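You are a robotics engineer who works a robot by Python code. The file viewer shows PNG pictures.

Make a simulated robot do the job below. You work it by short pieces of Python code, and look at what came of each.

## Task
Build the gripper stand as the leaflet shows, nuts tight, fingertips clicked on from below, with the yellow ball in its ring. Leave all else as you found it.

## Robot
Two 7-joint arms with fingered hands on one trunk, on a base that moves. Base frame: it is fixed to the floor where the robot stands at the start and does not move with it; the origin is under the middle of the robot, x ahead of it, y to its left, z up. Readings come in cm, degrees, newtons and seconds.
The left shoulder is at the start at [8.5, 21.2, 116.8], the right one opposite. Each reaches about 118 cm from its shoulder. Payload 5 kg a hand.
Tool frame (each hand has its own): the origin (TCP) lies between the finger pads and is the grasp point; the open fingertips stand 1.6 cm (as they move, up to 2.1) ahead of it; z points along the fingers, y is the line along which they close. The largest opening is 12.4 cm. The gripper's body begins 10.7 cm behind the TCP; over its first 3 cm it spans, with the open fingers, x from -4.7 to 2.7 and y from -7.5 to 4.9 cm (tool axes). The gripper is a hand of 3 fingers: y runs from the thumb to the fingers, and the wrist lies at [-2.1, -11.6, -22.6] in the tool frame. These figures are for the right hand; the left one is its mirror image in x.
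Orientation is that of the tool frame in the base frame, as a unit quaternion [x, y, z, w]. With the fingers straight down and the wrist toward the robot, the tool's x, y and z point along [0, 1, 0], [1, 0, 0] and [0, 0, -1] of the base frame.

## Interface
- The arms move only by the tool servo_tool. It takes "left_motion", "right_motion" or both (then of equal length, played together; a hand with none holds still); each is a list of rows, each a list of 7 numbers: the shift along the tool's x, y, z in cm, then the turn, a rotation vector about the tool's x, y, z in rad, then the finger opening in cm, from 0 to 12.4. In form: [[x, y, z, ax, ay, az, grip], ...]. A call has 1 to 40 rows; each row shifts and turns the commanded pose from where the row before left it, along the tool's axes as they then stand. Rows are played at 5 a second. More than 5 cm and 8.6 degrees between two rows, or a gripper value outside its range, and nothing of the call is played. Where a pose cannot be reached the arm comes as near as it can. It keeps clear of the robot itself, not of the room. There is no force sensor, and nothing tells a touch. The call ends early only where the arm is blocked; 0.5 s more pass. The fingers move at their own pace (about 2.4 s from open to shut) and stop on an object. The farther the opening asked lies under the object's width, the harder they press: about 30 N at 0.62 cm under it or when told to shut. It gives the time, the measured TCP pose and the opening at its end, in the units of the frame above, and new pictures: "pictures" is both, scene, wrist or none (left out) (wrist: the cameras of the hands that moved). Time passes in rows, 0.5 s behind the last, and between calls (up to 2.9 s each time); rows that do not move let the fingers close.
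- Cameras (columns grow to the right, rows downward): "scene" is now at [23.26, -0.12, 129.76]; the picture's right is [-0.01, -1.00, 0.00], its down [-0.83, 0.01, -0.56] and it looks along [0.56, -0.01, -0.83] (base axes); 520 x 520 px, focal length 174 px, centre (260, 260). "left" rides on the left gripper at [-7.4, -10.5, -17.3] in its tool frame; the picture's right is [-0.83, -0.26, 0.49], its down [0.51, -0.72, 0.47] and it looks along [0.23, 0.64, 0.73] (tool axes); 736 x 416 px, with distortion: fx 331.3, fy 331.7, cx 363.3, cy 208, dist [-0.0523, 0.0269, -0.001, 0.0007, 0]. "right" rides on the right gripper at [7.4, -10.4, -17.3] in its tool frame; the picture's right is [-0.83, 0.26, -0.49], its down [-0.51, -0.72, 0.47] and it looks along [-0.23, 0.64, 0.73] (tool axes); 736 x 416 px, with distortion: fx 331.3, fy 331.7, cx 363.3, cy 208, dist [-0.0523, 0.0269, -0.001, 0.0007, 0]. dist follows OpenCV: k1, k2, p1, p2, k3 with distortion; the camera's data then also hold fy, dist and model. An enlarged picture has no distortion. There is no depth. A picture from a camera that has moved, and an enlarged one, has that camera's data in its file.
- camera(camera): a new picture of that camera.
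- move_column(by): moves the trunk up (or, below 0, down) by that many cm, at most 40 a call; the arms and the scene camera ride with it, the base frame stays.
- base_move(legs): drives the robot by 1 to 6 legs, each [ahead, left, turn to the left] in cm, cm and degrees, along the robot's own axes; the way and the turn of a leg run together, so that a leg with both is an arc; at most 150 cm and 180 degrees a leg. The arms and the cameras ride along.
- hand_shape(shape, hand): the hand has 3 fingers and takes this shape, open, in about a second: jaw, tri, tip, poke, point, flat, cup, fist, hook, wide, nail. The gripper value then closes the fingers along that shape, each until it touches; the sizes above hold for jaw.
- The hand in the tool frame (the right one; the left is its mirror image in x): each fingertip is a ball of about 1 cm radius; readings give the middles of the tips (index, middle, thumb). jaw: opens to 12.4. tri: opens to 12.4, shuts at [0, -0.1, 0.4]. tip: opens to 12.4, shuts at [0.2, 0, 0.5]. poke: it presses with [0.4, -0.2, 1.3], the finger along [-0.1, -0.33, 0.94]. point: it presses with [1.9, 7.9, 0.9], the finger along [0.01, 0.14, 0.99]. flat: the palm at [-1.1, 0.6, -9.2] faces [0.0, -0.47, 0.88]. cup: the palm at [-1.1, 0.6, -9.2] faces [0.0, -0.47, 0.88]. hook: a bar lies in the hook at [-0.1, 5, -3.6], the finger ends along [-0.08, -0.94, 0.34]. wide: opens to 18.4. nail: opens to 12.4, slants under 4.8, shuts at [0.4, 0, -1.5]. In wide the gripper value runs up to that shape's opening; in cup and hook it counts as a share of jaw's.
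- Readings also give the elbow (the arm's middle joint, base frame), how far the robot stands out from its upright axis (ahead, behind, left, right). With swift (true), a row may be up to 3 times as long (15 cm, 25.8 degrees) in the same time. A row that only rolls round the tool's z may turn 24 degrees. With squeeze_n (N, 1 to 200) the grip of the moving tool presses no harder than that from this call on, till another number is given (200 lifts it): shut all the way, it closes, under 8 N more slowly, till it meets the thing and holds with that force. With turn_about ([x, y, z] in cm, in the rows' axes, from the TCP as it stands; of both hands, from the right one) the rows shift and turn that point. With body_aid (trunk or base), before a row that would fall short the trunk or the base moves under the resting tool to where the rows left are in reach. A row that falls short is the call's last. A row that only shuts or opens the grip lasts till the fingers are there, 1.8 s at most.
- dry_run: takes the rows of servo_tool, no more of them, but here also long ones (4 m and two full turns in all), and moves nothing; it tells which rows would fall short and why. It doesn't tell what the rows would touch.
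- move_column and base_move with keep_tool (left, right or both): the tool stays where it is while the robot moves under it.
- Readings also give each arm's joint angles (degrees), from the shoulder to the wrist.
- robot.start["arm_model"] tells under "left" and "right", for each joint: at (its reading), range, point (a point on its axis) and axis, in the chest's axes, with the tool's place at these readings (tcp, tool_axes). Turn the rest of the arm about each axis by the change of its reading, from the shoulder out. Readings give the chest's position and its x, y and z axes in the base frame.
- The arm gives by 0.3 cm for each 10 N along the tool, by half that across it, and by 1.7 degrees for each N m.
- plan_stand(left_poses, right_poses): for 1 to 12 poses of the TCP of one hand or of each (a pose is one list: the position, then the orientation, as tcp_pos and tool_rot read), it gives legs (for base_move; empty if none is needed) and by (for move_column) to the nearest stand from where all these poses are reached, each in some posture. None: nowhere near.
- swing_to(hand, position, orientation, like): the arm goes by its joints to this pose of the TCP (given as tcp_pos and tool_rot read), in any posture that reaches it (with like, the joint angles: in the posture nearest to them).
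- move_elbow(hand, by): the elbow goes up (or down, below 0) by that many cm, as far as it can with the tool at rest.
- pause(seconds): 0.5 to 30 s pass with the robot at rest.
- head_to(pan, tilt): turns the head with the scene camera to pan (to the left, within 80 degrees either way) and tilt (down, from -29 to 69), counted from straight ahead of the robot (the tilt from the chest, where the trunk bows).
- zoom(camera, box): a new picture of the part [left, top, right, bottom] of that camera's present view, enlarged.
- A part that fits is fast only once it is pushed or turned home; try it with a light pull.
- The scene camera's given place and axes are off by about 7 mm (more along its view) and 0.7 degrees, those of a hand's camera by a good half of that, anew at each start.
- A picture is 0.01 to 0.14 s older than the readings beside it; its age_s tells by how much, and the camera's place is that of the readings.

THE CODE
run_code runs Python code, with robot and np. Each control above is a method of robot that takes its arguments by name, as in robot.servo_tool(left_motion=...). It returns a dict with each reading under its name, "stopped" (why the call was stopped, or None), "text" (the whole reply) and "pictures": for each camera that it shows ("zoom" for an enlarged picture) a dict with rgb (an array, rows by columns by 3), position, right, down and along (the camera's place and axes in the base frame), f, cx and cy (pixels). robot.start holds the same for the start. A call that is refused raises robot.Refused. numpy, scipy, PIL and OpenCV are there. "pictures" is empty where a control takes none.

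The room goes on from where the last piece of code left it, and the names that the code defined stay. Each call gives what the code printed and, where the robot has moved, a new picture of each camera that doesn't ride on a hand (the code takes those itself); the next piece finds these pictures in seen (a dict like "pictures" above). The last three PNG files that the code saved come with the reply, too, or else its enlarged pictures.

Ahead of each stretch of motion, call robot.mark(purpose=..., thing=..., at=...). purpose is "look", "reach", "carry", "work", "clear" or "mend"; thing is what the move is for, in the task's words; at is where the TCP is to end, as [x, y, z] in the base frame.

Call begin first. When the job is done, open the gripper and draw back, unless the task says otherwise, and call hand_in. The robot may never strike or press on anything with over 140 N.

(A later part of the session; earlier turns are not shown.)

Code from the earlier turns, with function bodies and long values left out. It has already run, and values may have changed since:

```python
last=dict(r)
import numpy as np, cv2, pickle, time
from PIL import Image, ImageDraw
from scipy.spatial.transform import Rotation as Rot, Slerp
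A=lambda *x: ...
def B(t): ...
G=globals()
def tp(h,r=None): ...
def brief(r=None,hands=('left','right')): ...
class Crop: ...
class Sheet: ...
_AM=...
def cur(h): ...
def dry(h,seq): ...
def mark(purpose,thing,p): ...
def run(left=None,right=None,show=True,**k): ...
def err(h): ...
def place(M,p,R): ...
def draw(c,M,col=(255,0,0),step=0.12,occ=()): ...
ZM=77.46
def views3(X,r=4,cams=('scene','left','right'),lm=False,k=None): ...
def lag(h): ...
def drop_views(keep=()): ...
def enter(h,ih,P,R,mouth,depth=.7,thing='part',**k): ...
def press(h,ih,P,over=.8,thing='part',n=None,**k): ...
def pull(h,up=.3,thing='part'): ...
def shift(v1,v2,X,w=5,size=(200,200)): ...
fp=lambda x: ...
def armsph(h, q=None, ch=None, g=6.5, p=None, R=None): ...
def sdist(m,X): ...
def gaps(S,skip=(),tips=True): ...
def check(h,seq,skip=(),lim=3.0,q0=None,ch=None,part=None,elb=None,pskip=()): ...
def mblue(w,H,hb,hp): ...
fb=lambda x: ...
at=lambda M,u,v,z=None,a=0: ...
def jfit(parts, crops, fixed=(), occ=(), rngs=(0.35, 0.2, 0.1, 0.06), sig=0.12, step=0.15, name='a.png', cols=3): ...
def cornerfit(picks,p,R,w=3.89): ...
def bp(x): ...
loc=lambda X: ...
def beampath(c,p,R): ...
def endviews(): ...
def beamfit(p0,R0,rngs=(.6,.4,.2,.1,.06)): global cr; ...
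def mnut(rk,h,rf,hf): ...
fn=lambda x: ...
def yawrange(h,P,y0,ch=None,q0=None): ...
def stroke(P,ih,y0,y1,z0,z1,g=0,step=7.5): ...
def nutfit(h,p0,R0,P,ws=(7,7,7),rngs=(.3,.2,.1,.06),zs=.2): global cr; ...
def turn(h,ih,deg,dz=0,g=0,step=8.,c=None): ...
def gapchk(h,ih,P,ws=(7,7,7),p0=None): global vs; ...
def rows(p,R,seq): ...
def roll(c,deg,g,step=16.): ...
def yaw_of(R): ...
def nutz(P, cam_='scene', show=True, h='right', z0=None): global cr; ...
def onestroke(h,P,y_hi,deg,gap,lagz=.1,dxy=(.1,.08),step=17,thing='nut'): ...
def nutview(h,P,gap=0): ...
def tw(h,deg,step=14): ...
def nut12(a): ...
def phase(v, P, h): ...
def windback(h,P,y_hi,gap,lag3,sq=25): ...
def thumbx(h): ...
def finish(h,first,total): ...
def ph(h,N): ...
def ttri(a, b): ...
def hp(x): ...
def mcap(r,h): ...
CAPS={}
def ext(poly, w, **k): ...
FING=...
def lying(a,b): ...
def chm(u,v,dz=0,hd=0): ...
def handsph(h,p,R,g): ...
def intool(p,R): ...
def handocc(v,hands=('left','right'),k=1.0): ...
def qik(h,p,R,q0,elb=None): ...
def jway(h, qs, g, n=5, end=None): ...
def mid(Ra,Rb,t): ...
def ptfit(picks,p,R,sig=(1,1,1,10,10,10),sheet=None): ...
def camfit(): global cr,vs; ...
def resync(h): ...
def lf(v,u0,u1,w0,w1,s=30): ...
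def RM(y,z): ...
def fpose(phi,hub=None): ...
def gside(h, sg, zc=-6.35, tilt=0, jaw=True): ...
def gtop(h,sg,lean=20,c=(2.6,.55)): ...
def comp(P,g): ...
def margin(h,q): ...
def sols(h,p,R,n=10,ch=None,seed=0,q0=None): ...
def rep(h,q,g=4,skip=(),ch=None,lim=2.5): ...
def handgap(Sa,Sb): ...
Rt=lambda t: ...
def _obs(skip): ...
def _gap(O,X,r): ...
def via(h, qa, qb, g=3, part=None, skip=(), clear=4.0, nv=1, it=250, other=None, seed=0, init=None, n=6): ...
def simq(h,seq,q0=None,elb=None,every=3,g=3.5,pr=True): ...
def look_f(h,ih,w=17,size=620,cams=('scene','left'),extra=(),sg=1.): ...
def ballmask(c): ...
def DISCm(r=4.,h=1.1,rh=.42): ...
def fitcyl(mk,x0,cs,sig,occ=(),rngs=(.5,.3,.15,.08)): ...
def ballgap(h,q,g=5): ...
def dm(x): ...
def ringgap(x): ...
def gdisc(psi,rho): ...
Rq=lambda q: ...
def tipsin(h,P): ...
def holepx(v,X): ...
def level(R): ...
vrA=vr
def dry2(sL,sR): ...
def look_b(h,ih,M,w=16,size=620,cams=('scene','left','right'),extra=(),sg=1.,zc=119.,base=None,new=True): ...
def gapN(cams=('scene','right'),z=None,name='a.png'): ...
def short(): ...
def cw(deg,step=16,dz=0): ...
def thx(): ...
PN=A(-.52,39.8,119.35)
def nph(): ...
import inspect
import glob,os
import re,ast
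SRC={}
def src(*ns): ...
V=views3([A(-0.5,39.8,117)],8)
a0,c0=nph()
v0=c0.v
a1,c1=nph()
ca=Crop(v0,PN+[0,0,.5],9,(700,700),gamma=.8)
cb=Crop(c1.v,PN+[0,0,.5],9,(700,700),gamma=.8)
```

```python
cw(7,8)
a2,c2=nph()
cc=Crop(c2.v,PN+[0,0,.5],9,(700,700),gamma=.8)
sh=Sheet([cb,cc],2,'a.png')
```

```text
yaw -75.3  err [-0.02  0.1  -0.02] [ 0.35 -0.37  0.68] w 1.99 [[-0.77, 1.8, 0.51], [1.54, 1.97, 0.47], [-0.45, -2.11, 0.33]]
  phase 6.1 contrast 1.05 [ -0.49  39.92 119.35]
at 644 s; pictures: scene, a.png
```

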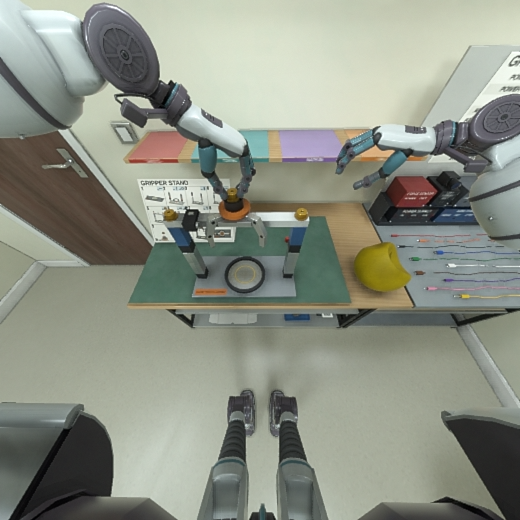

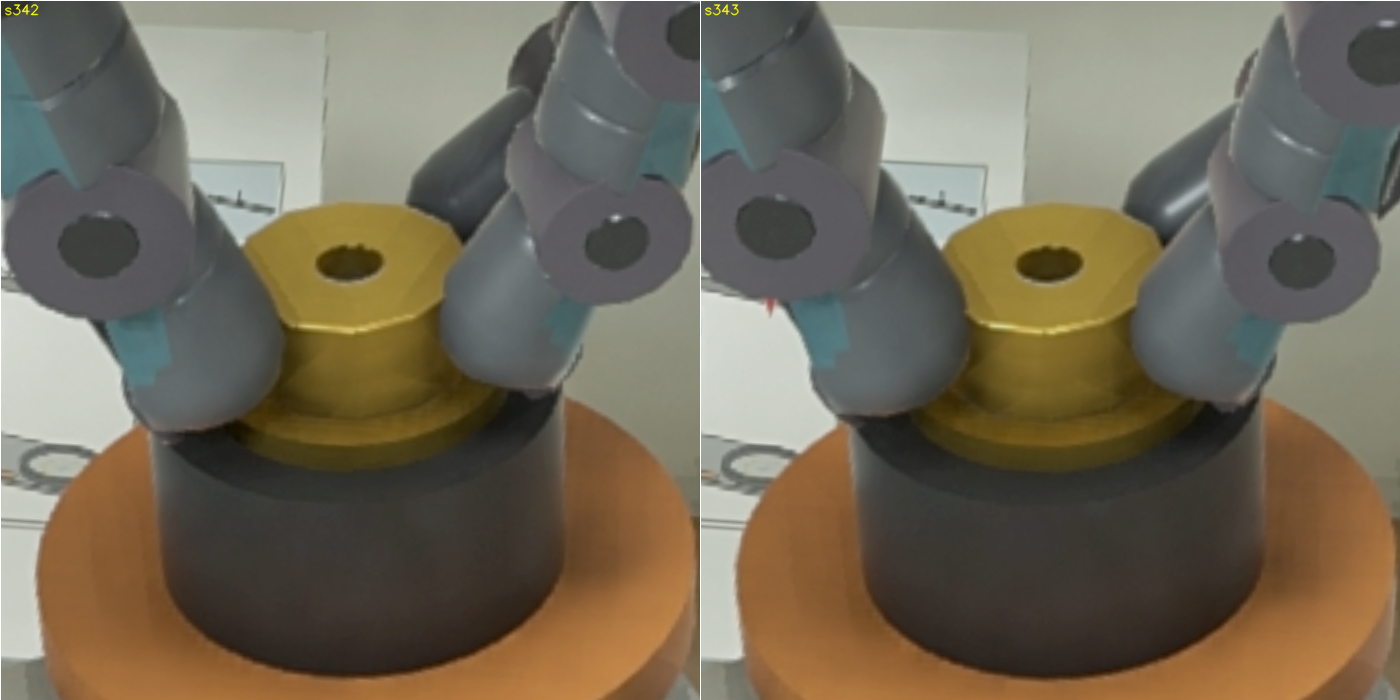

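```python
print(last['left_joint angles'])
c=cur('left');dry('left',roll(c,-90,0,16))
for i in range(3):
    cw(14,14)
    e=err('left')[1][2]
    if abs(thx())>0.6 or e>1.15: break
a3,c3=nph()
cd=Crop(c3.v,PN+[0,0,.5],9,(700,700),gamma=.8)
sh=Sheet([cc,cd],2,'a.png');print(last['left_joint angles'])
```

```text
[130.5, 54.2, -103.2, 120.0, 112.5, -51.6, -14.2]
left 7 rows: every row is in reach
left fingertips at the last pose, as now bent (base frame): [[21.1, 31.2, 120.6], [23.3, 30.1, 120.6], [22.9, 34.7, 120.8]]
  yaw -88.9  err [-0.05  0.33 -0.13] [ 0.35 -0.57  1.15] w 2.01 [[-0.83, 1.96, 0.41], [1.54, 1.97, 0.47], [-0.11, -2.2, 0.3]]
  yaw -102.6  err [-0.04  0.28 -0.12] [ 0.34 -0.51  1.4 ] w 2.03 [[-0.83, 1.96, 0.41], [1.59, 1.87, 0.43], [-0.15, -2.24, 0.25]]
  phase 17.0 contrast 1.06 [ -0.48  39.76 119.35]
[124.5, 50.3, -97.2, 111.8, 128.2, -63.7, -47.5]
at 646 s; pictures: scene, a.png
```

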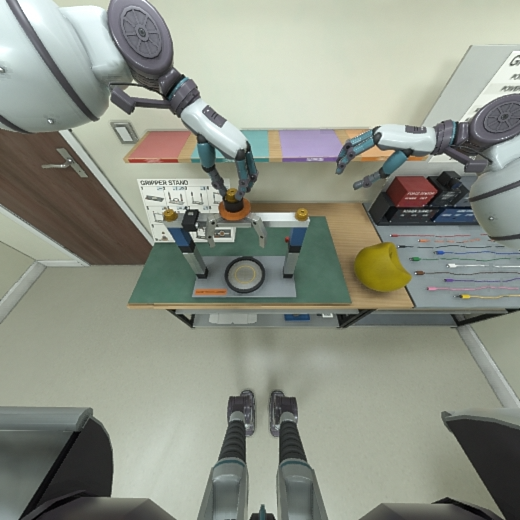

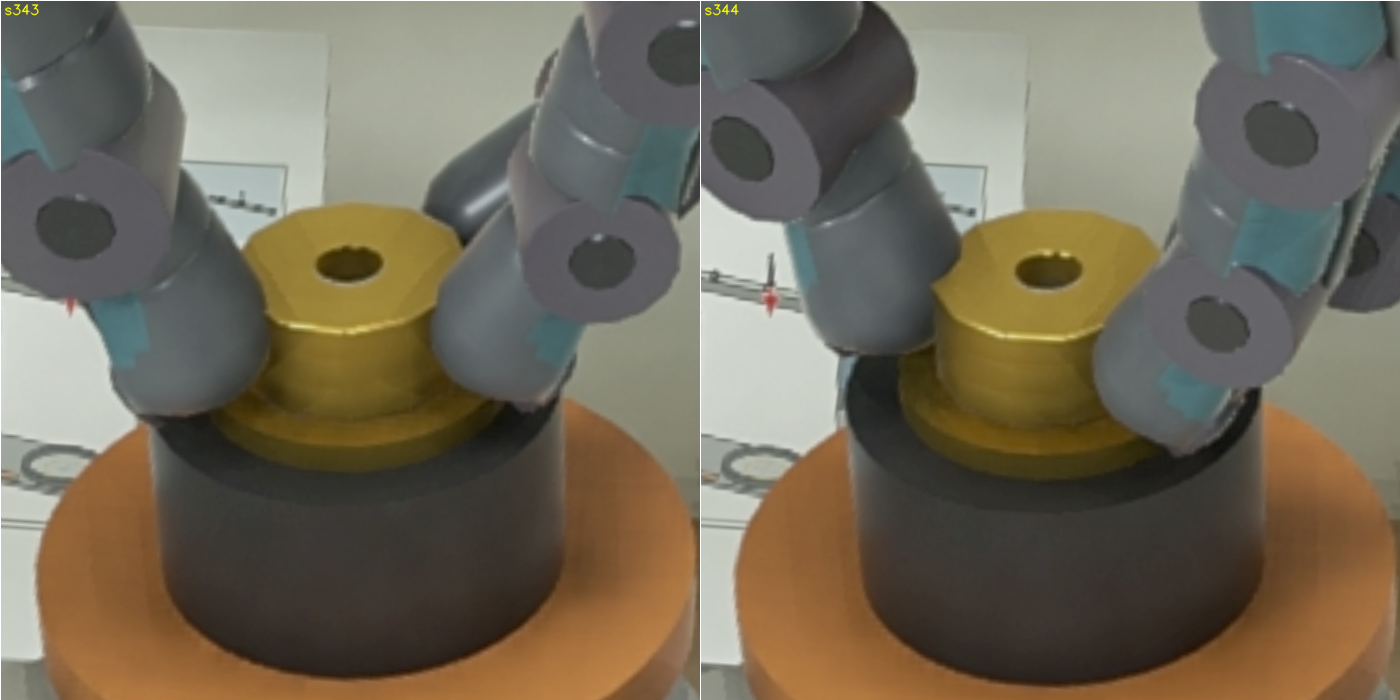

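```python
print(_AM['left'][5]);g_,p1=gapN()
c=cur('left');print(c[0],yaw_of(c[1]));dry('left',roll(c,-130,0,16))
print([k for k in G if k.startswith(('tw','stroke','nut','log','LOG'))])
```

```text
[[ -66.  170.]
 [ -23.  147.]
 [-147.  147.]
 [   2.  144.]
 [-164.  164.]
 [-115.  115.]
 [-172.  172.]]
  cam r346 [-0.16  0.11  0.02]
  part 0 [ -0.51  39.75 119.38] tilt/turn [0.25 0.15 0.  ] moved [ 0.01 -0.05  0.24] axis [0.003, -0.004, 1.0]
  part 1 [ -0.52  39.8  112.87] tilt/turn [ 0.18 -0.11 -0.  ] moved [-0.02  0.   -0.03] axis [-0.002, -0.003, 1.0]
  cams [ 0.01 -0.04 -0.01 -0.03]
GAP 0.095  nut z 119.38  tcp-nut [0.05 0.1  1.61]
[ -0.42  39.57 121.11] -104.00000000000004
left 10 rows: every row is in reach
left fingertips at the last pose, as now bent (base frame): [[20.6, 33.3, 120.6], [20.6, 30.9, 120.6], [24.7, 32.8, 120.8]]
['stroke', 'nutfit', 'nutz', 'nutview', 'tw', 'nut12']
at 646 s; pictures: scene, a.png
```

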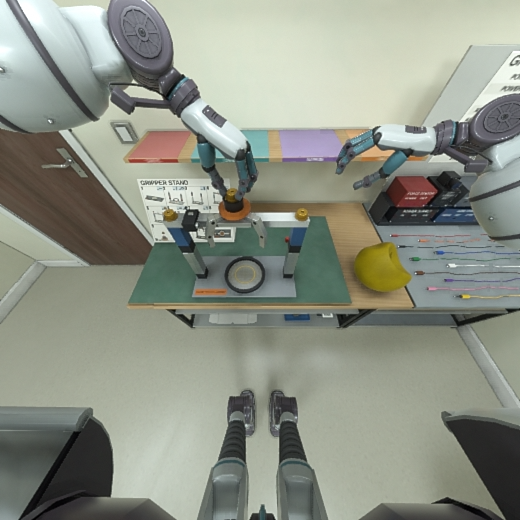

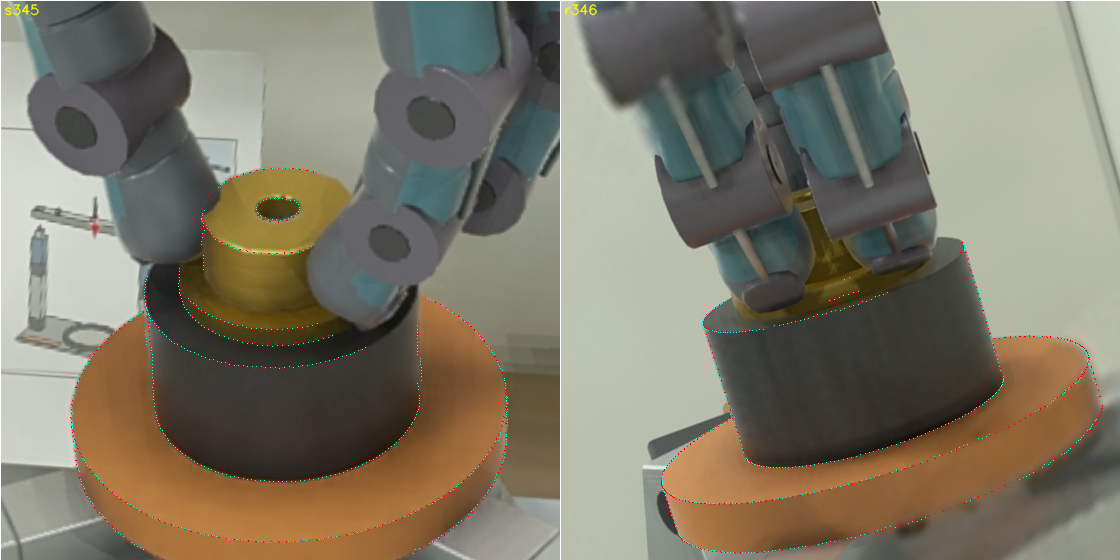

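```python
def toprect(v,P,s=4.2,n=420):
    yy,xx=np.mgrid[0:n,0:n];X=np.stack([P[0]+(xx+.5-n/2)*s/n,P[1]-(yy+.5-n/2)*s/n,np.full(xx.shape,P[2])],-1)
    im=v.sample(v.norm(X.reshape(-1,3)).reshape(n,n,2));im=np.clip(im.astype(float)*1.3,0,255).astype(np.uint8).copy()
    cv2.putText(im,'%s yaw %.0f'%(v.name,yaw_of(tp('left',v.read)[1])),(4,14),cv2.FONT_HERSHEY_SIMPLEX,0.5,(255,255,255),1,cv2.LINE_AA);return im
cw(10,10)
a4,c4=nph()
vs=[c0.v,c1.v,c2.v,c3.v,c4.v]
Ps=[A(-.5,39.93,121.1),A(-.49,39.95,121.1),A(-.49,39.92,121.1),A(-.48,39.76,121.1),A(-.48,39.76,121.1)]
ims=[toprect(v,P) for v,P in zip(vs,Ps)]
Image.fromarray(np.concatenate([np.concatenate(ims[:3],1),np.concatenate(ims[3:]+[0*ims[0]],1)],0)).save('b.png')
ce=Crop(c4.v,PN+[0,0,.5],9,(700,700),gamma=.8)
sh=Sheet([cd,ce],2,'a.png');print(last['left_joint angles'])
```

```text
yaw -113.5  err [ 0.54 -0.    0.03] [ 0.34 -0.13  0.52] w 1.64 [[-0.77, 1.29, 0.27], [1.39, 1.05, 0.06], [1.8, -0.43, -0.43]]
  phase 23.0 contrast 1.04 [ -0.77  39.57 119.35]
[122.1, 47.6, -94.8, 108.4, 131.4, -70.4, -57.4]
at 647 s; pictures: scene, b.png, a.png
```

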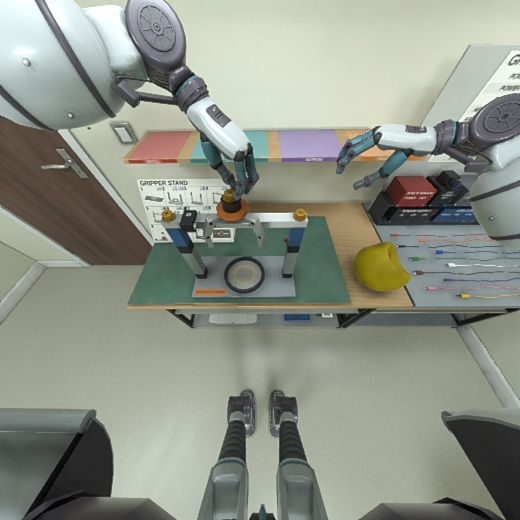

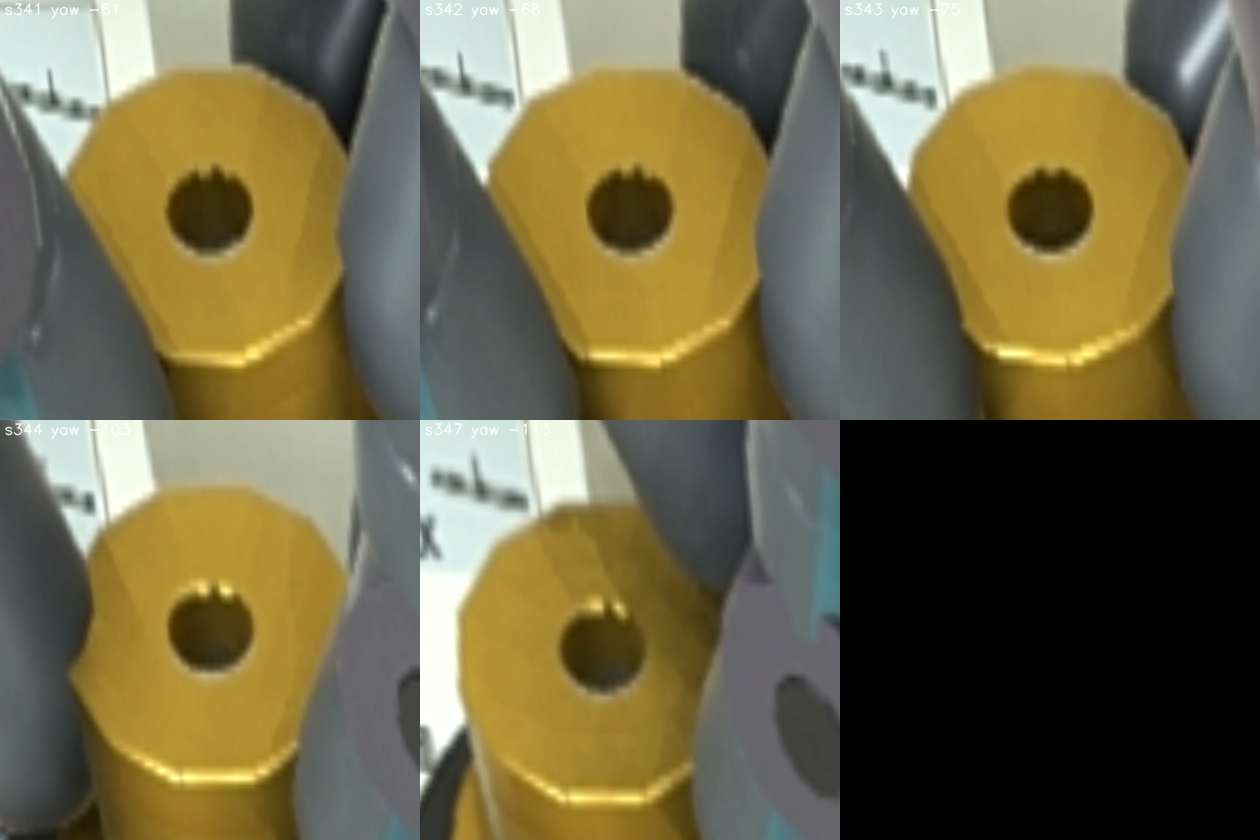

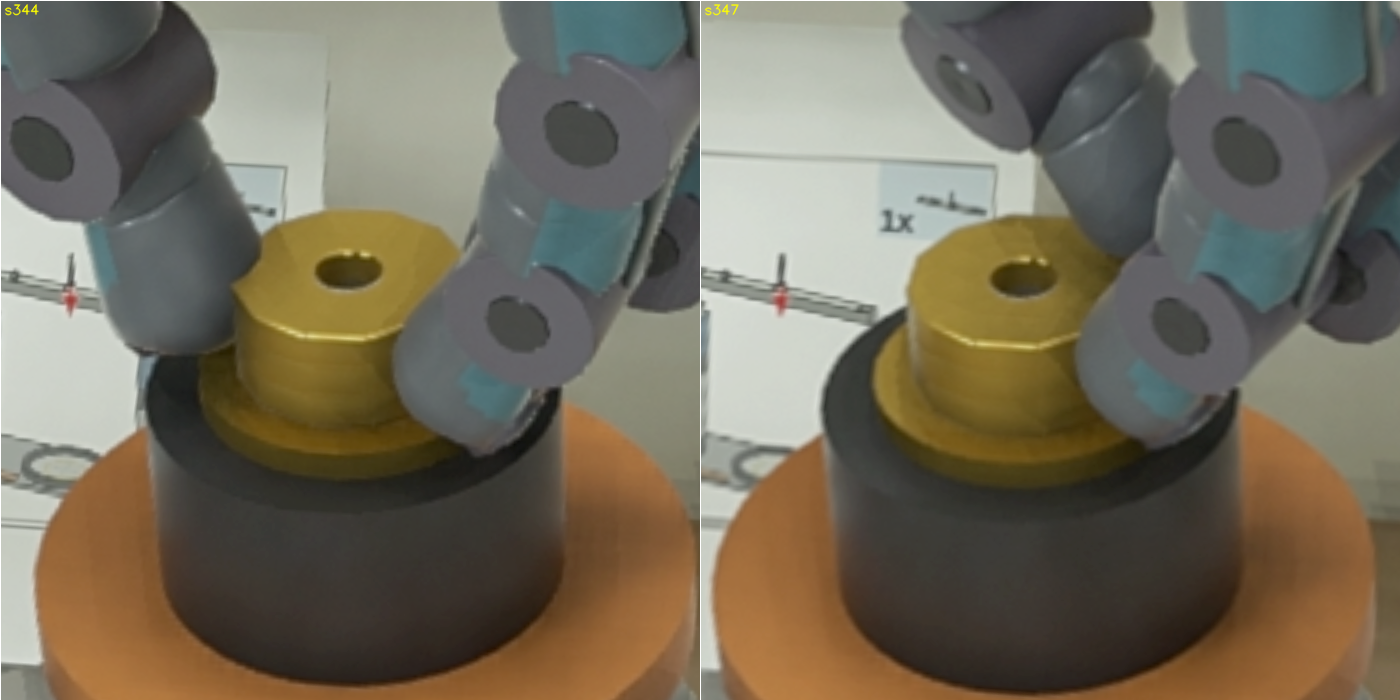

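```python
c=cur('left');p=c[0]
s=[(p+[.3,0.1,.5],c[1],4.5),(p+[.3,0.1,1.1],c[1],5),(p+[.3,0.1,2.2],c[1],5),(p+[.2,0.1,3.6],c[1],5),(p+[.2,0.1,4.5],c[1],5)]
mark('clear','centre nut',s[-1][0]);run(left=s)
print(last['left_fingertips'])
g_,p1=gapN(z=119.33)
```

```text
stopped: None | t 648.3 base [-3.9, -17.94, 54.6] trunk [-51.1, 5.2]
  left [ -0.34  39.77 125.65] y [0.915, -0.404, 0.002] z [0.002, -0.001, -1.0] w 5.06 jaw elb [-46.  22. 143.] J [124, 47, -93, 106, 134, -74, -57]
   err left (array([-0.11,  0.1 ,  0.04]), array([-0.07, -0.09,  0.16]))
[[-0.95, 3.46, 0.48], [1.64, 3.47, 0.44], [-0.03, -3.57, 0.36]]
  cam r349 [ 0.    0.01 -0.02]
  part 0 [ -0.54  39.84 119.38] tilt/turn [ 0.04 -0.37  0.  ] moved [-0.02  0.04  0.05] axis [-0.007, -0.001, 1.0]
  part 1 [ -0.57  39.82 112.89] tilt/turn [-0.09  0.12 -0.  ] moved [-0.07  0.02 -0.01] axis [0.002, 0.002, 1.0]
  cams [-0.03 -0.04 -0.01  0.03]
GAP 0.078  nut z 119.38  tcp-nut [ 0.2  -0.07  6.27]
at 648 s; pictures: scene, a.png
```

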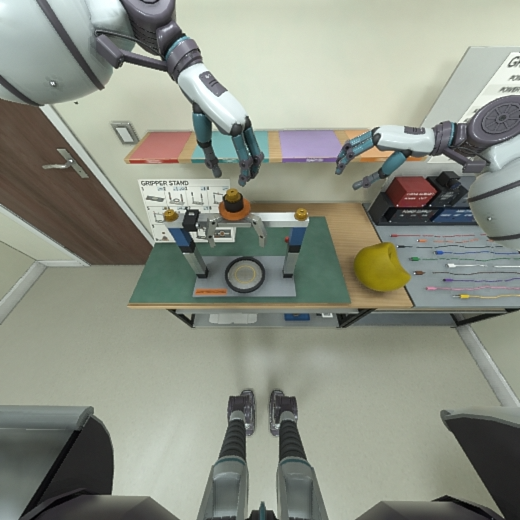

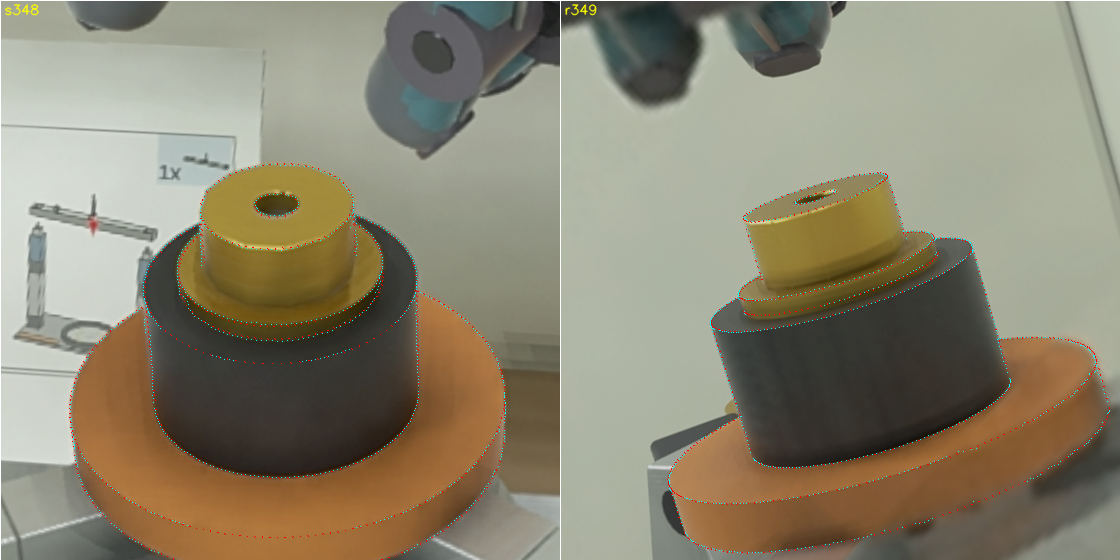

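```python
for k,v in VIEWS.items():
    if v.cam!='scene' or 'left_fingertips' not in v.read: continue
    r=v.read;pl,Rl=tp('left',r);pr,Rr=tp('right',r);s=''
    if np.linalg.norm(pl-A(-19.5,40,114.7))<3: s+=' L yaw %.0f z %.2f w %.2f th %s'%(yaw_of(Rl),pl[2],r['left_width'],r['left_fingertips'][2])
    if np.linalg.norm(pr-A(18.5,40,114.7))<3: s+=' R yaw %.0f z %.2f w %.2f th %s'%(yaw_of(Rr),pr[2],r['right_width'],r['right_fingertips'][2])
    if s: print(k,r.get('time',r.get('t')),s)
print(list(last.keys()))
```

```text
s57 None  L yaw 0 z 112.22 w 3.36 th [-0.02, -2.53, 0.36]
s81 None  R yaw 164 z 117.14 w 2.02 th [0.07, -2.2, 0.34]
s84 None  R yaw 164 z 116.46 w 2.02 th [0.07, -2.2, 0.34]
s87 None  R yaw 164 z 115.51 w 2.02 th [0.07, -2.2, 0.34]
s90 None  R yaw 164 z 115.19 w 2.06 th [0.07, -2.2, 0.34]
s93 None  R yaw -75 z 115.18 w 2.00 th [0.0, -2.08, 0.31]
s96 None  R yaw -75 z 115.23 w 4.42 th [0.04, -3.36, 0.29]
s97 None  R yaw -75 z 115.25 w 1.97 th [-0.02, -2.16, 0.26]
s98 None  R yaw -75 z 114.93 w 1.62 th [0.11, -2.21, 0.26]
s99 None  R yaw -75 z 114.82 w 1.74 th [0.11, -2.21, 0.26]
s100 None  R yaw -75 z 114.73 w 1.69 th [-0.02, -2.2, 0.26]
s101 None  R yaw -75 z 114.67 w 1.65 th [0.1, -2.35, 0.28]
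s106 None  R yaw 46 z 114.96 w 0.69 th [0.86, -0.31, 0.02]
s116 None  L yaw 72 z 116.75 w 1.87 th [-0.08, -2.17, 0.29]
s119 None  L yaw 72 z 116.47 w 1.87 th [-0.08, -2.17, 0.29]
s122 None  L yaw 167 z 115.18 w 2.03 th [-0.09, -2.21, 0.26]
s123 None  L yaw 75 z 115.06 w 2.34 th [0.0, -2.67, 0.21]
s124 None  L yaw 75 z 115.12 w 2.26 th [-0.03, -2.71, 0.37]
s125 None  L yaw 75 z 114.98 w 1.81 th [0.0, -2.49, 0.38]
s126 None  L yaw 75 z 114.78 w 2.13 th [-0.02, -2.39, 0.31]
s127 None  L yaw 75 z 114.56 w 1.91 th [0.07, -2.11, 0.25]
['stopped', 'text', 'clock', 'left_tcp_pos', 'left_tool_rot', 'left_width', 'left_shape', 'left_fingertips', 'left_joint angles', 'left_elbow', 'right_tcp_pos', 'right_tool_rot', 'right_width', 'right_shape', 'right_fingertips', 'right_joint angles', 'right_elbow', "left joints allow a turn about the tool's z of", 'trunk travel left (down, up)', 'robot x, y, heading', 'stands out', 'chest position', 'chest axes', 'head pan, tilt', 'pictures']
at 648 s; pictures: none, as the robot has not moved
```

```python
ks=list(VIEWS.keys())
for k in ks:
    v=VIEWS[k]
    try: n=int(re.sub(r'\D','',k))
    except: continue
    if 100<=n<=140 and 'left_fingertips' in v.read:
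        r=v.read;pl,Rl=tp('left',r);pr,Rr=tp('right',r)
        print(k,r['clock'],'L',pl.round(2),round(yaw_of(Rl)),r['left_width'],r['left_fingertips'],'R',pr.round(1),round(yaw_of(Rr)),r['right_width'])
print(sorted(glob.glob('code*'))[:5])
import linecache
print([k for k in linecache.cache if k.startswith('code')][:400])
```

```text
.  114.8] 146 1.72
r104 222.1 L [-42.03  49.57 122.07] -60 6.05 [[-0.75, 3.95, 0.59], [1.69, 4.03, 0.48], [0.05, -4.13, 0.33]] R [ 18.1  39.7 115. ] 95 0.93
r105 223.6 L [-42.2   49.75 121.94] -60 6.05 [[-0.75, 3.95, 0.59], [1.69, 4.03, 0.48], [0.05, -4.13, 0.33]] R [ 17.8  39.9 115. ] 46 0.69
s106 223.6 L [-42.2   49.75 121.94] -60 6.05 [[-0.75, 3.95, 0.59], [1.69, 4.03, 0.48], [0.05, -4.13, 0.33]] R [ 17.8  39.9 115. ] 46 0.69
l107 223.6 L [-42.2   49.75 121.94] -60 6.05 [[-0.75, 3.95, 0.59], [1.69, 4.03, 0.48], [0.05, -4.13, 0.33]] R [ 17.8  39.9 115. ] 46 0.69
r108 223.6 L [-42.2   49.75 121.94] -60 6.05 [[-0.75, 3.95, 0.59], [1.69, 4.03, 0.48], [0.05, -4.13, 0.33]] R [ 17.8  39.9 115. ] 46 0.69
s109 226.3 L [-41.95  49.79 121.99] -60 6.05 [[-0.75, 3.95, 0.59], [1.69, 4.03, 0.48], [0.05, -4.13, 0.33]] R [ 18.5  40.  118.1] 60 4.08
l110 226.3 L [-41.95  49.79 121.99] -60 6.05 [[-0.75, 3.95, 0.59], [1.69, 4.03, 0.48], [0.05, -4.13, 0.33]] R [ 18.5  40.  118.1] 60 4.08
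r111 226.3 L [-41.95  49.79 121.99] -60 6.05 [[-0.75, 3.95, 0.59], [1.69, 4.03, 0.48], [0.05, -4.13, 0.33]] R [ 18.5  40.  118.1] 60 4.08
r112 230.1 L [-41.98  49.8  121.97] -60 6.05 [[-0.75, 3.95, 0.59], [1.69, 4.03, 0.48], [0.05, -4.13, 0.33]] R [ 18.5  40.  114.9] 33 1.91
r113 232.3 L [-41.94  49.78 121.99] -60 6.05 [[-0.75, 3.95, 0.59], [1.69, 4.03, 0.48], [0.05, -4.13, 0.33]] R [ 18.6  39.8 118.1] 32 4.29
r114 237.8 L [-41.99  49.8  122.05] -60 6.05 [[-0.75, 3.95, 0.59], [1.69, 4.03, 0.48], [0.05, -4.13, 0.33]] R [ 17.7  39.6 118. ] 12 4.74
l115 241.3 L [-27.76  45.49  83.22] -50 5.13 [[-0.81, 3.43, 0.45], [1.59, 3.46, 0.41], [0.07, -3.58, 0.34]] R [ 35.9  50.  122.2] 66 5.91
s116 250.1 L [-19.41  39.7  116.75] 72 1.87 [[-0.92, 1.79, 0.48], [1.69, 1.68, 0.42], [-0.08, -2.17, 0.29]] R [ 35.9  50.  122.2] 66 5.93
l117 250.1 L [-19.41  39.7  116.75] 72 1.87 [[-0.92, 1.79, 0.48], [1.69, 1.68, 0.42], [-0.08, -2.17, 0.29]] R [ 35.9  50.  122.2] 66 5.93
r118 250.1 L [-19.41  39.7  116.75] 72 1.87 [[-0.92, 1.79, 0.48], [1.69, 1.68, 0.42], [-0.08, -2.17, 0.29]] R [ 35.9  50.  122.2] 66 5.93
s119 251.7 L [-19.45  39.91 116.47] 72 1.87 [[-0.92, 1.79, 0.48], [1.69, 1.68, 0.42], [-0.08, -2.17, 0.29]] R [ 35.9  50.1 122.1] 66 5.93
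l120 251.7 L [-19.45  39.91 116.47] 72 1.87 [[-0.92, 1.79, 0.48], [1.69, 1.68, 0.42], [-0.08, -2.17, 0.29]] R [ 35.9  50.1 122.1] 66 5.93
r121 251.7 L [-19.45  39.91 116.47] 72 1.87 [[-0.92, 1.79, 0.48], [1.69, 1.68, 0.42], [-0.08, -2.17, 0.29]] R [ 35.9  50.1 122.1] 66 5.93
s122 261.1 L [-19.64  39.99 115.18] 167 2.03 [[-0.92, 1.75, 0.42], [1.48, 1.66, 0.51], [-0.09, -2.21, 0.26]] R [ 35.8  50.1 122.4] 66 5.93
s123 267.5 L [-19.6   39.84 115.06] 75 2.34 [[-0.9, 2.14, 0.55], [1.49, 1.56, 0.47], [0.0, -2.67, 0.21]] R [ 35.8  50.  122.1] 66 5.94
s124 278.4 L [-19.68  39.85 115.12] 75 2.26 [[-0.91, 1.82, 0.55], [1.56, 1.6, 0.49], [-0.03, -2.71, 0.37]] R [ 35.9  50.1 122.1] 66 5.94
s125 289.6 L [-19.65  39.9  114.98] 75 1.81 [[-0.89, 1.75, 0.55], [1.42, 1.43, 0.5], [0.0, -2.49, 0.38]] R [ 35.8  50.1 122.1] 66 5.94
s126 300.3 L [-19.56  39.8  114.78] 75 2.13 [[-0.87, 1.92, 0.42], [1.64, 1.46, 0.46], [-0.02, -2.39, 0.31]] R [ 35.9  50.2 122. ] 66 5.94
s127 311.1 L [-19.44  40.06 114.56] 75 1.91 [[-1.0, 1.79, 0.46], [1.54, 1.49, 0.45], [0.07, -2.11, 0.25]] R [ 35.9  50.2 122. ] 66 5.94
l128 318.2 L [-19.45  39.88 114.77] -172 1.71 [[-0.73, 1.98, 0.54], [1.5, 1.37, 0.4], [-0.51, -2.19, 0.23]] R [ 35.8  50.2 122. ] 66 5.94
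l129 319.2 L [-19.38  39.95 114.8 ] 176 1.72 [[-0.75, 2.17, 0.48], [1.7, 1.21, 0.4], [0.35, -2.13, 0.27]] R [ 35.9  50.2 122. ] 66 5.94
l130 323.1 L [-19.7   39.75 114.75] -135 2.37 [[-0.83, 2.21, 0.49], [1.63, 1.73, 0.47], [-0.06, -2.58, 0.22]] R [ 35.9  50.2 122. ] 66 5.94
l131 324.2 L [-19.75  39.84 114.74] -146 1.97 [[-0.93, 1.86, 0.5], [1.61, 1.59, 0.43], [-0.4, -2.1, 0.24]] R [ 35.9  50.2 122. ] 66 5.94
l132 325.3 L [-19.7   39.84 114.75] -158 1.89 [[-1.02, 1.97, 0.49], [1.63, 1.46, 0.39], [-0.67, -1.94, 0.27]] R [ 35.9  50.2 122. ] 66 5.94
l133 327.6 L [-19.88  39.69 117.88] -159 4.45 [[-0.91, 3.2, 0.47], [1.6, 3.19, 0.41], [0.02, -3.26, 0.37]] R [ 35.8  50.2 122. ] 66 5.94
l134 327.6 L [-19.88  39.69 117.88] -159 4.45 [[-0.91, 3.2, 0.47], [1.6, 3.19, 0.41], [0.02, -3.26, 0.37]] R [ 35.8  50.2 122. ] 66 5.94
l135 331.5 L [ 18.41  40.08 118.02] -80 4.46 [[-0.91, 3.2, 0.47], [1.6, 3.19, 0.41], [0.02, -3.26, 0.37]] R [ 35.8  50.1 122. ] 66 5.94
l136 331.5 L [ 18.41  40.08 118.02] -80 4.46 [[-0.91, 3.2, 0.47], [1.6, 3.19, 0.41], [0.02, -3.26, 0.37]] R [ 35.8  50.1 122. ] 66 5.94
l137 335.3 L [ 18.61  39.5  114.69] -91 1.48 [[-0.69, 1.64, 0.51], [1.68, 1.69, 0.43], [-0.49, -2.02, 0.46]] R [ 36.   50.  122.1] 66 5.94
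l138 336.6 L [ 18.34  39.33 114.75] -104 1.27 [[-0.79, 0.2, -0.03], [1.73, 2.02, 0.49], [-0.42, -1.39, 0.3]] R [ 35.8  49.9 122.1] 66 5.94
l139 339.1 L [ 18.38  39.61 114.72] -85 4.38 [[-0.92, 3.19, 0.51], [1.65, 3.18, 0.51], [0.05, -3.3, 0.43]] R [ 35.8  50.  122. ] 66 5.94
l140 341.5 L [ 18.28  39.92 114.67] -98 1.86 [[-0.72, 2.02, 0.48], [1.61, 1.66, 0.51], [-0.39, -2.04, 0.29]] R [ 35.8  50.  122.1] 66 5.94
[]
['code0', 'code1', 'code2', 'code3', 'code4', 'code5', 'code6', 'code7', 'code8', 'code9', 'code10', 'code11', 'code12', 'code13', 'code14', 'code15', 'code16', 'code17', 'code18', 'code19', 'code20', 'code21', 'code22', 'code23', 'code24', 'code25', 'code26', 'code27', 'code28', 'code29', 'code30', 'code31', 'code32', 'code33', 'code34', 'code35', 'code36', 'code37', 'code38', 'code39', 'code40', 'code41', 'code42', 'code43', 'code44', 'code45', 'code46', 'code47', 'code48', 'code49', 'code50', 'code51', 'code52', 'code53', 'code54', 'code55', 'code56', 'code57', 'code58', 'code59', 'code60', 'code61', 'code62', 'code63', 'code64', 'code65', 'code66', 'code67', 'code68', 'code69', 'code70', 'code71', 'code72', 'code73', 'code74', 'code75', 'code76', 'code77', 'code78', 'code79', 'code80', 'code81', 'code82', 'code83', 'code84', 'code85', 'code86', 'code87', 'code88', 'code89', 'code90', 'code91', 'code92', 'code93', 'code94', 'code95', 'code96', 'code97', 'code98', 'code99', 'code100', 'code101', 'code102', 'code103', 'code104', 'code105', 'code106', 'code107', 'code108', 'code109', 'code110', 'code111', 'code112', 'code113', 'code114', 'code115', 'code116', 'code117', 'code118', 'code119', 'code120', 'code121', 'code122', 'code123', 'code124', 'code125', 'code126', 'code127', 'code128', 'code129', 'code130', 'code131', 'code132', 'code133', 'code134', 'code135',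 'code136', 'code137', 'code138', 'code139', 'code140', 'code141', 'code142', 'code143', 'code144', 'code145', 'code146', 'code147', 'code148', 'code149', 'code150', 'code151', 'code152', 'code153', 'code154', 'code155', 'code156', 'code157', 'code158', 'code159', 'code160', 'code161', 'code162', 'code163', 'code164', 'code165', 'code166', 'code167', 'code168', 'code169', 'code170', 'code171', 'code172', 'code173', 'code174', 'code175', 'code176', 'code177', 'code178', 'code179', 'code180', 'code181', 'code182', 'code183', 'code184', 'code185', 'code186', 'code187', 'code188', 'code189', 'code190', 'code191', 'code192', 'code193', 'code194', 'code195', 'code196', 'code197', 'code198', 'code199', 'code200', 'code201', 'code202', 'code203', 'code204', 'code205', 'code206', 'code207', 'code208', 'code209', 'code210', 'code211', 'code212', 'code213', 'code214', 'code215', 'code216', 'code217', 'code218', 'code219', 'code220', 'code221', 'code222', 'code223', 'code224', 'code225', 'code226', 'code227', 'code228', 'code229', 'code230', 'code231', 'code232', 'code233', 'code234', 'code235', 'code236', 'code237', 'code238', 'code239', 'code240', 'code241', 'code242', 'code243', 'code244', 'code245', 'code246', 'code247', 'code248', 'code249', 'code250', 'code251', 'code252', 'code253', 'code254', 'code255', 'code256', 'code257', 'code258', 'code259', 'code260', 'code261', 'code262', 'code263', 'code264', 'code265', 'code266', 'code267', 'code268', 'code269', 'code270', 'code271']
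at 648 s; pictures: none, as the robot has not moved
```

```python
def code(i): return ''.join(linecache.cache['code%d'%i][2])
ix=[i for i in range(len(linecache.cache)) if 'code%d'%i in linecache.cache and ('phase(' in code(i))]
print(ix)
ims=[]
for k in ['l128','l129','l130','l131','l132','l133','l137','l138','l139','l140','l141','l142']:
    if k not in VIEWS: continue
    v=VIEWS[k];p=tp('left',v.read)[0];P=A(-19.6,39.9,114.7) if p[0]<0 else A(18.4,39.8,114.7)
    ims.append(toprect(v,P,5.2,400))
while len(ims)%4: ims.append(0*ims[0])
Image.fromarray(np.concatenate([np.concatenate(ims[i:i+4],1) for i in range(0,len(ims),4)],0)).save('b.png')
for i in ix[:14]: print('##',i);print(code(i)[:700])
```

```text
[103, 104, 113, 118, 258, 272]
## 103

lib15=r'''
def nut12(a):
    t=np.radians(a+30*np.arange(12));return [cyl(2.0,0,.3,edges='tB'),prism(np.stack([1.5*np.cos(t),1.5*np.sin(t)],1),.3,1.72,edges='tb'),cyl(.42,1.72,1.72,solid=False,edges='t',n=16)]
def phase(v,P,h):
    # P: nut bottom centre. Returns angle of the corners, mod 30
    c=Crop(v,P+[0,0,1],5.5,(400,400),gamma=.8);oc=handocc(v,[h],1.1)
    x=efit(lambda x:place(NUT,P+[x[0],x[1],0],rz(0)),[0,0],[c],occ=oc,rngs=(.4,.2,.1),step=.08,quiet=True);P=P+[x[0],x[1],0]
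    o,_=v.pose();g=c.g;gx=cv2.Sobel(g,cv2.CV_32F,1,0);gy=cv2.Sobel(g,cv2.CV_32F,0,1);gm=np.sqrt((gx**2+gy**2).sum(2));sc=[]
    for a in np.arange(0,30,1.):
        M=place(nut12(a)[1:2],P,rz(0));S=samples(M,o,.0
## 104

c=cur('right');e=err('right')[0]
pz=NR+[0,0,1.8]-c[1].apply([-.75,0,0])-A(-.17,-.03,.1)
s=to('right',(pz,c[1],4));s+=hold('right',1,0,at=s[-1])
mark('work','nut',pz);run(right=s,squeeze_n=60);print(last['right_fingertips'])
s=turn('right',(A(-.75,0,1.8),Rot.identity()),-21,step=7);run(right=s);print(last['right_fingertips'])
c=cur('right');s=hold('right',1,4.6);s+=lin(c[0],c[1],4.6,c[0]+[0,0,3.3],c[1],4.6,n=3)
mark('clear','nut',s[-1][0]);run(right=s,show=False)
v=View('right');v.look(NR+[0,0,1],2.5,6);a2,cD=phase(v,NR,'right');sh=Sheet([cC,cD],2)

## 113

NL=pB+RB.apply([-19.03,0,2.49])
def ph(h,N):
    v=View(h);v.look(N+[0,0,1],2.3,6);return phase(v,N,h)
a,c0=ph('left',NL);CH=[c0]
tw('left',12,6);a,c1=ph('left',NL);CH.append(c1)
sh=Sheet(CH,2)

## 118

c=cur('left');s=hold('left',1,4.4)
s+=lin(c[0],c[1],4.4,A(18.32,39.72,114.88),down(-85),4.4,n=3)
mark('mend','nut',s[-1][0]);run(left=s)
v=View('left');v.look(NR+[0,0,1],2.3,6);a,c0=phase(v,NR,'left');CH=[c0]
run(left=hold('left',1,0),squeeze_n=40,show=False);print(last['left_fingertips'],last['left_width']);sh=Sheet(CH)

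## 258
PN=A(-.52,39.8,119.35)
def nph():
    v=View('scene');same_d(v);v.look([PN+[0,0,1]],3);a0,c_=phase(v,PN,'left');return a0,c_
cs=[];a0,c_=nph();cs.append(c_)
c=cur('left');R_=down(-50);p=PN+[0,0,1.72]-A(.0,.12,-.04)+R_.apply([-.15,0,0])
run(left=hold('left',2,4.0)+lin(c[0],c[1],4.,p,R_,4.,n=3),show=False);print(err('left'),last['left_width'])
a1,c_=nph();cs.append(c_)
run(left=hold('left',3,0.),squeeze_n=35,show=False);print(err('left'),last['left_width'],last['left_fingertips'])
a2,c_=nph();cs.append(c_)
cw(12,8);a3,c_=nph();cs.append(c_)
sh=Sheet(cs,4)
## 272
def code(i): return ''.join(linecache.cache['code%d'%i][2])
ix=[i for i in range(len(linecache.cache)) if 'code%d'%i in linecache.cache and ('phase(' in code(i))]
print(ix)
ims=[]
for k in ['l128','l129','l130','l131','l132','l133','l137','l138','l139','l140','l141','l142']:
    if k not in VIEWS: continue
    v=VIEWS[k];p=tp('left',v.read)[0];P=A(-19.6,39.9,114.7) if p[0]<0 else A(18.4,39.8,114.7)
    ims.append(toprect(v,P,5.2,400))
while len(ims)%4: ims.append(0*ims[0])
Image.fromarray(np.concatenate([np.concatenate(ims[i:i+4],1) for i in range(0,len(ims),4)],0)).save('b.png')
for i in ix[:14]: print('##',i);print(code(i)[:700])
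at 648 s; pictures: b.png
```

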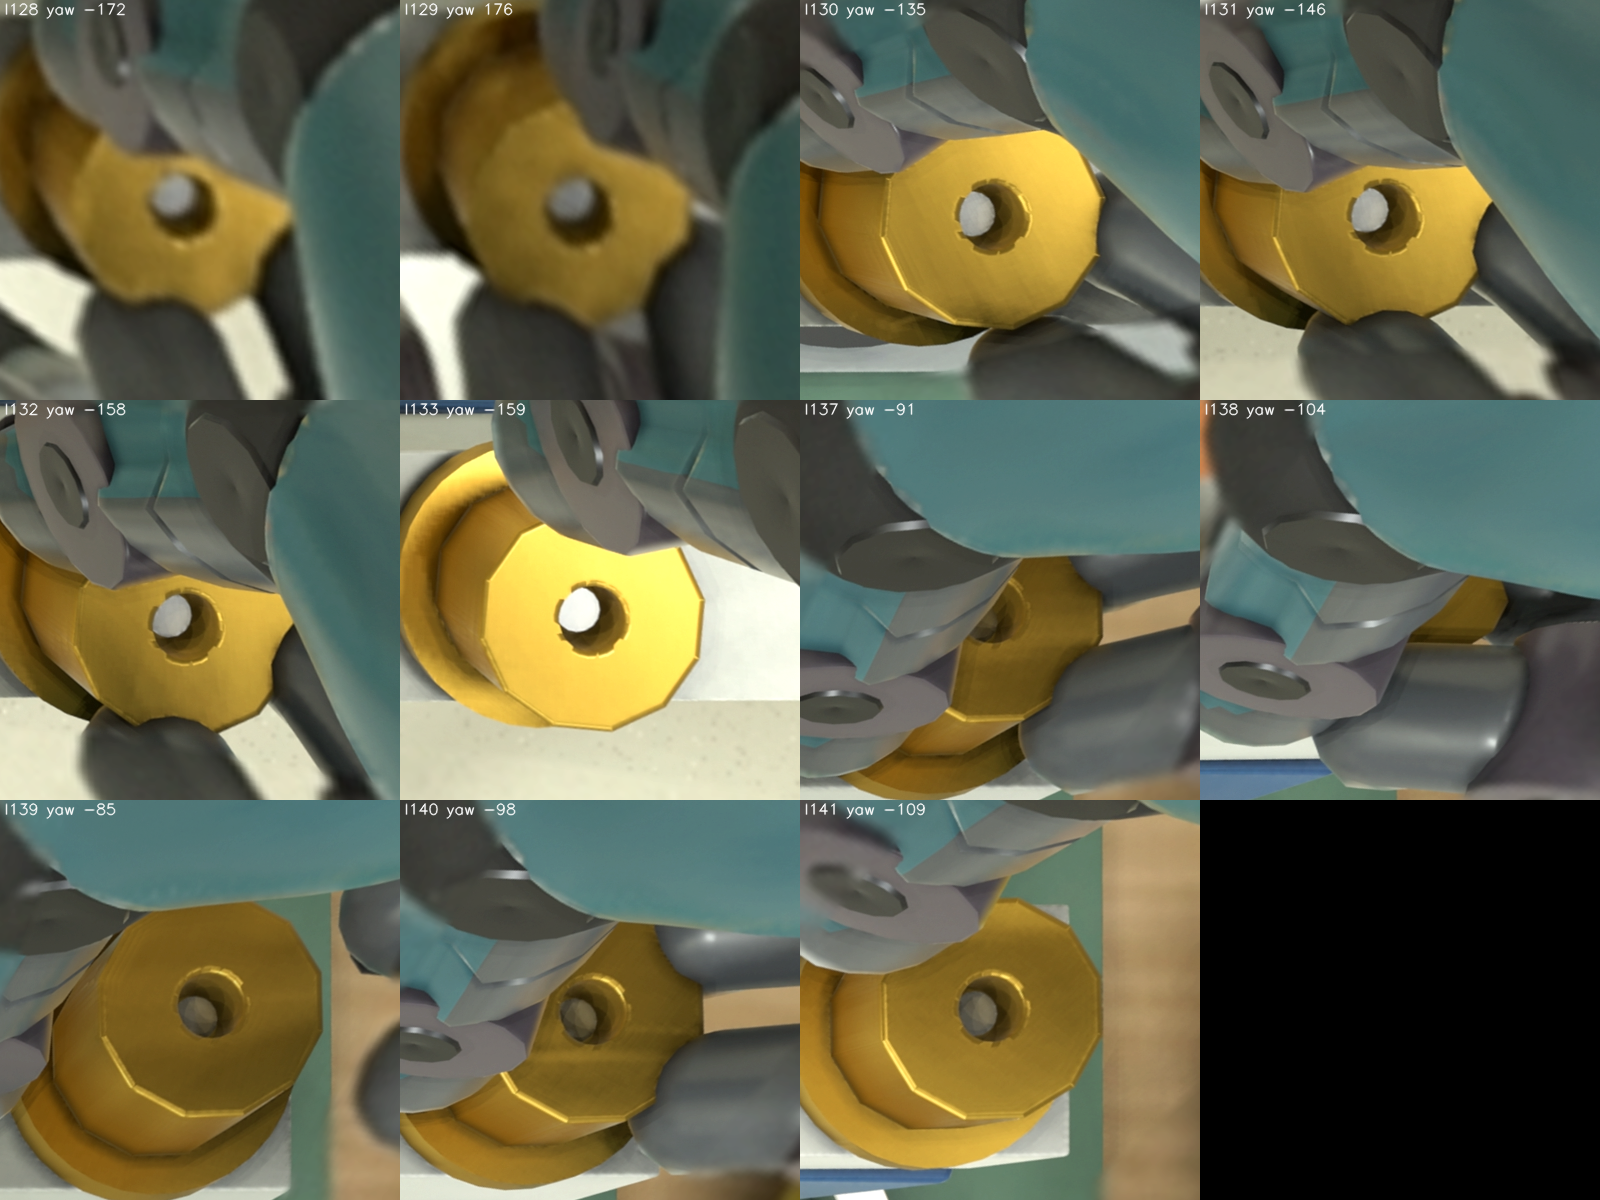

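```python
print(CAPS);print([(m['poly'].min(0).round(2).tolist(),m['poly'].max(0).round(2).tolist(),m['z0'],m['z1'],m['p'].round(2).tolist()) for m in FING])
PINS={k:comp(fpose(k),(A(5.55,0,-9.7),Rot.identity()))[0] for k in(90,210,330)};print(PINS)
CP=[A(2.64,75.29,ZM+1.4),A(17.09,77.12,ZM+1.4),A(20.16,60.78,ZM+1.4)]
V=views3(CP,2.5,k=6)
Vp=views3(list(PINS.values()),2.5,k=6)
cs=[Crop(v,P,6,(300,300),gamma=.8) for v in V for P in CP]+[Crop(vrA,CP[0],6,(300,300),gamma=.8)]
sh=Sheet(cs,5,'a.png')
cs=[Crop(v,P+[0,0,1],8,(400,400),gamma=.8) for v in Vp for P in PINS.values()]
for c in cs:
    for k in PINS: draw(c,place(FING,*fpose(k)),step=.25)
sh=Sheet(cs,3,'b.png')
print([k for k in VIEWS if not re.match(r'^[slr]\d+$',k)])
```

```text
{'A': array([ 2.64, 75.29,  1.04,  3.1 ]), 'B': array([17.09, 77.12,  1.04,  3.1 ]), 'C': array([20.16, 60.78,  1.05,  3.1 ])}
[([-1.3, 0.0], [2.33, 1.3], -0.9, 0.9, [0.0, 0.0, 0.0]), ([2.33, -4.36], [6.47, 1.3], -0.9, 0.9, [0.0, 0.0, 0.0]), ([4.66, -8.52], [6.47, -3.84], -0.9, 0.9, [0.0, 0.0, 0.0]), ([5.09, -0.46], [6.01, 0.46], -9.7, -8.52, [0.0, 0.0, 0.0]), ([2.8, -0.21], [3.84, 0.83], -0.9, 0.9, [0.0, 0.0, 0.0]), ([4.98, -4.57], [6.02, -3.53], -0.9, 0.9, [0.0, 0.0, 0.0])]
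{90: array([ -0.52,  49.05, 104.4 ]), 210: array([ -8.5 ,  35.16, 104.4 ]), 330: array([  7.52,  35.19, 104.4 ])}
['S4', 'L0', 'R0', 'L1', 'R1', 'S5', 'L2', 'R2', 'S6', 'R3', 'S7', 'L3', 'R4', 'S8', 'SH', 'SN']
at 648 s; pictures: a.png, b.png
```

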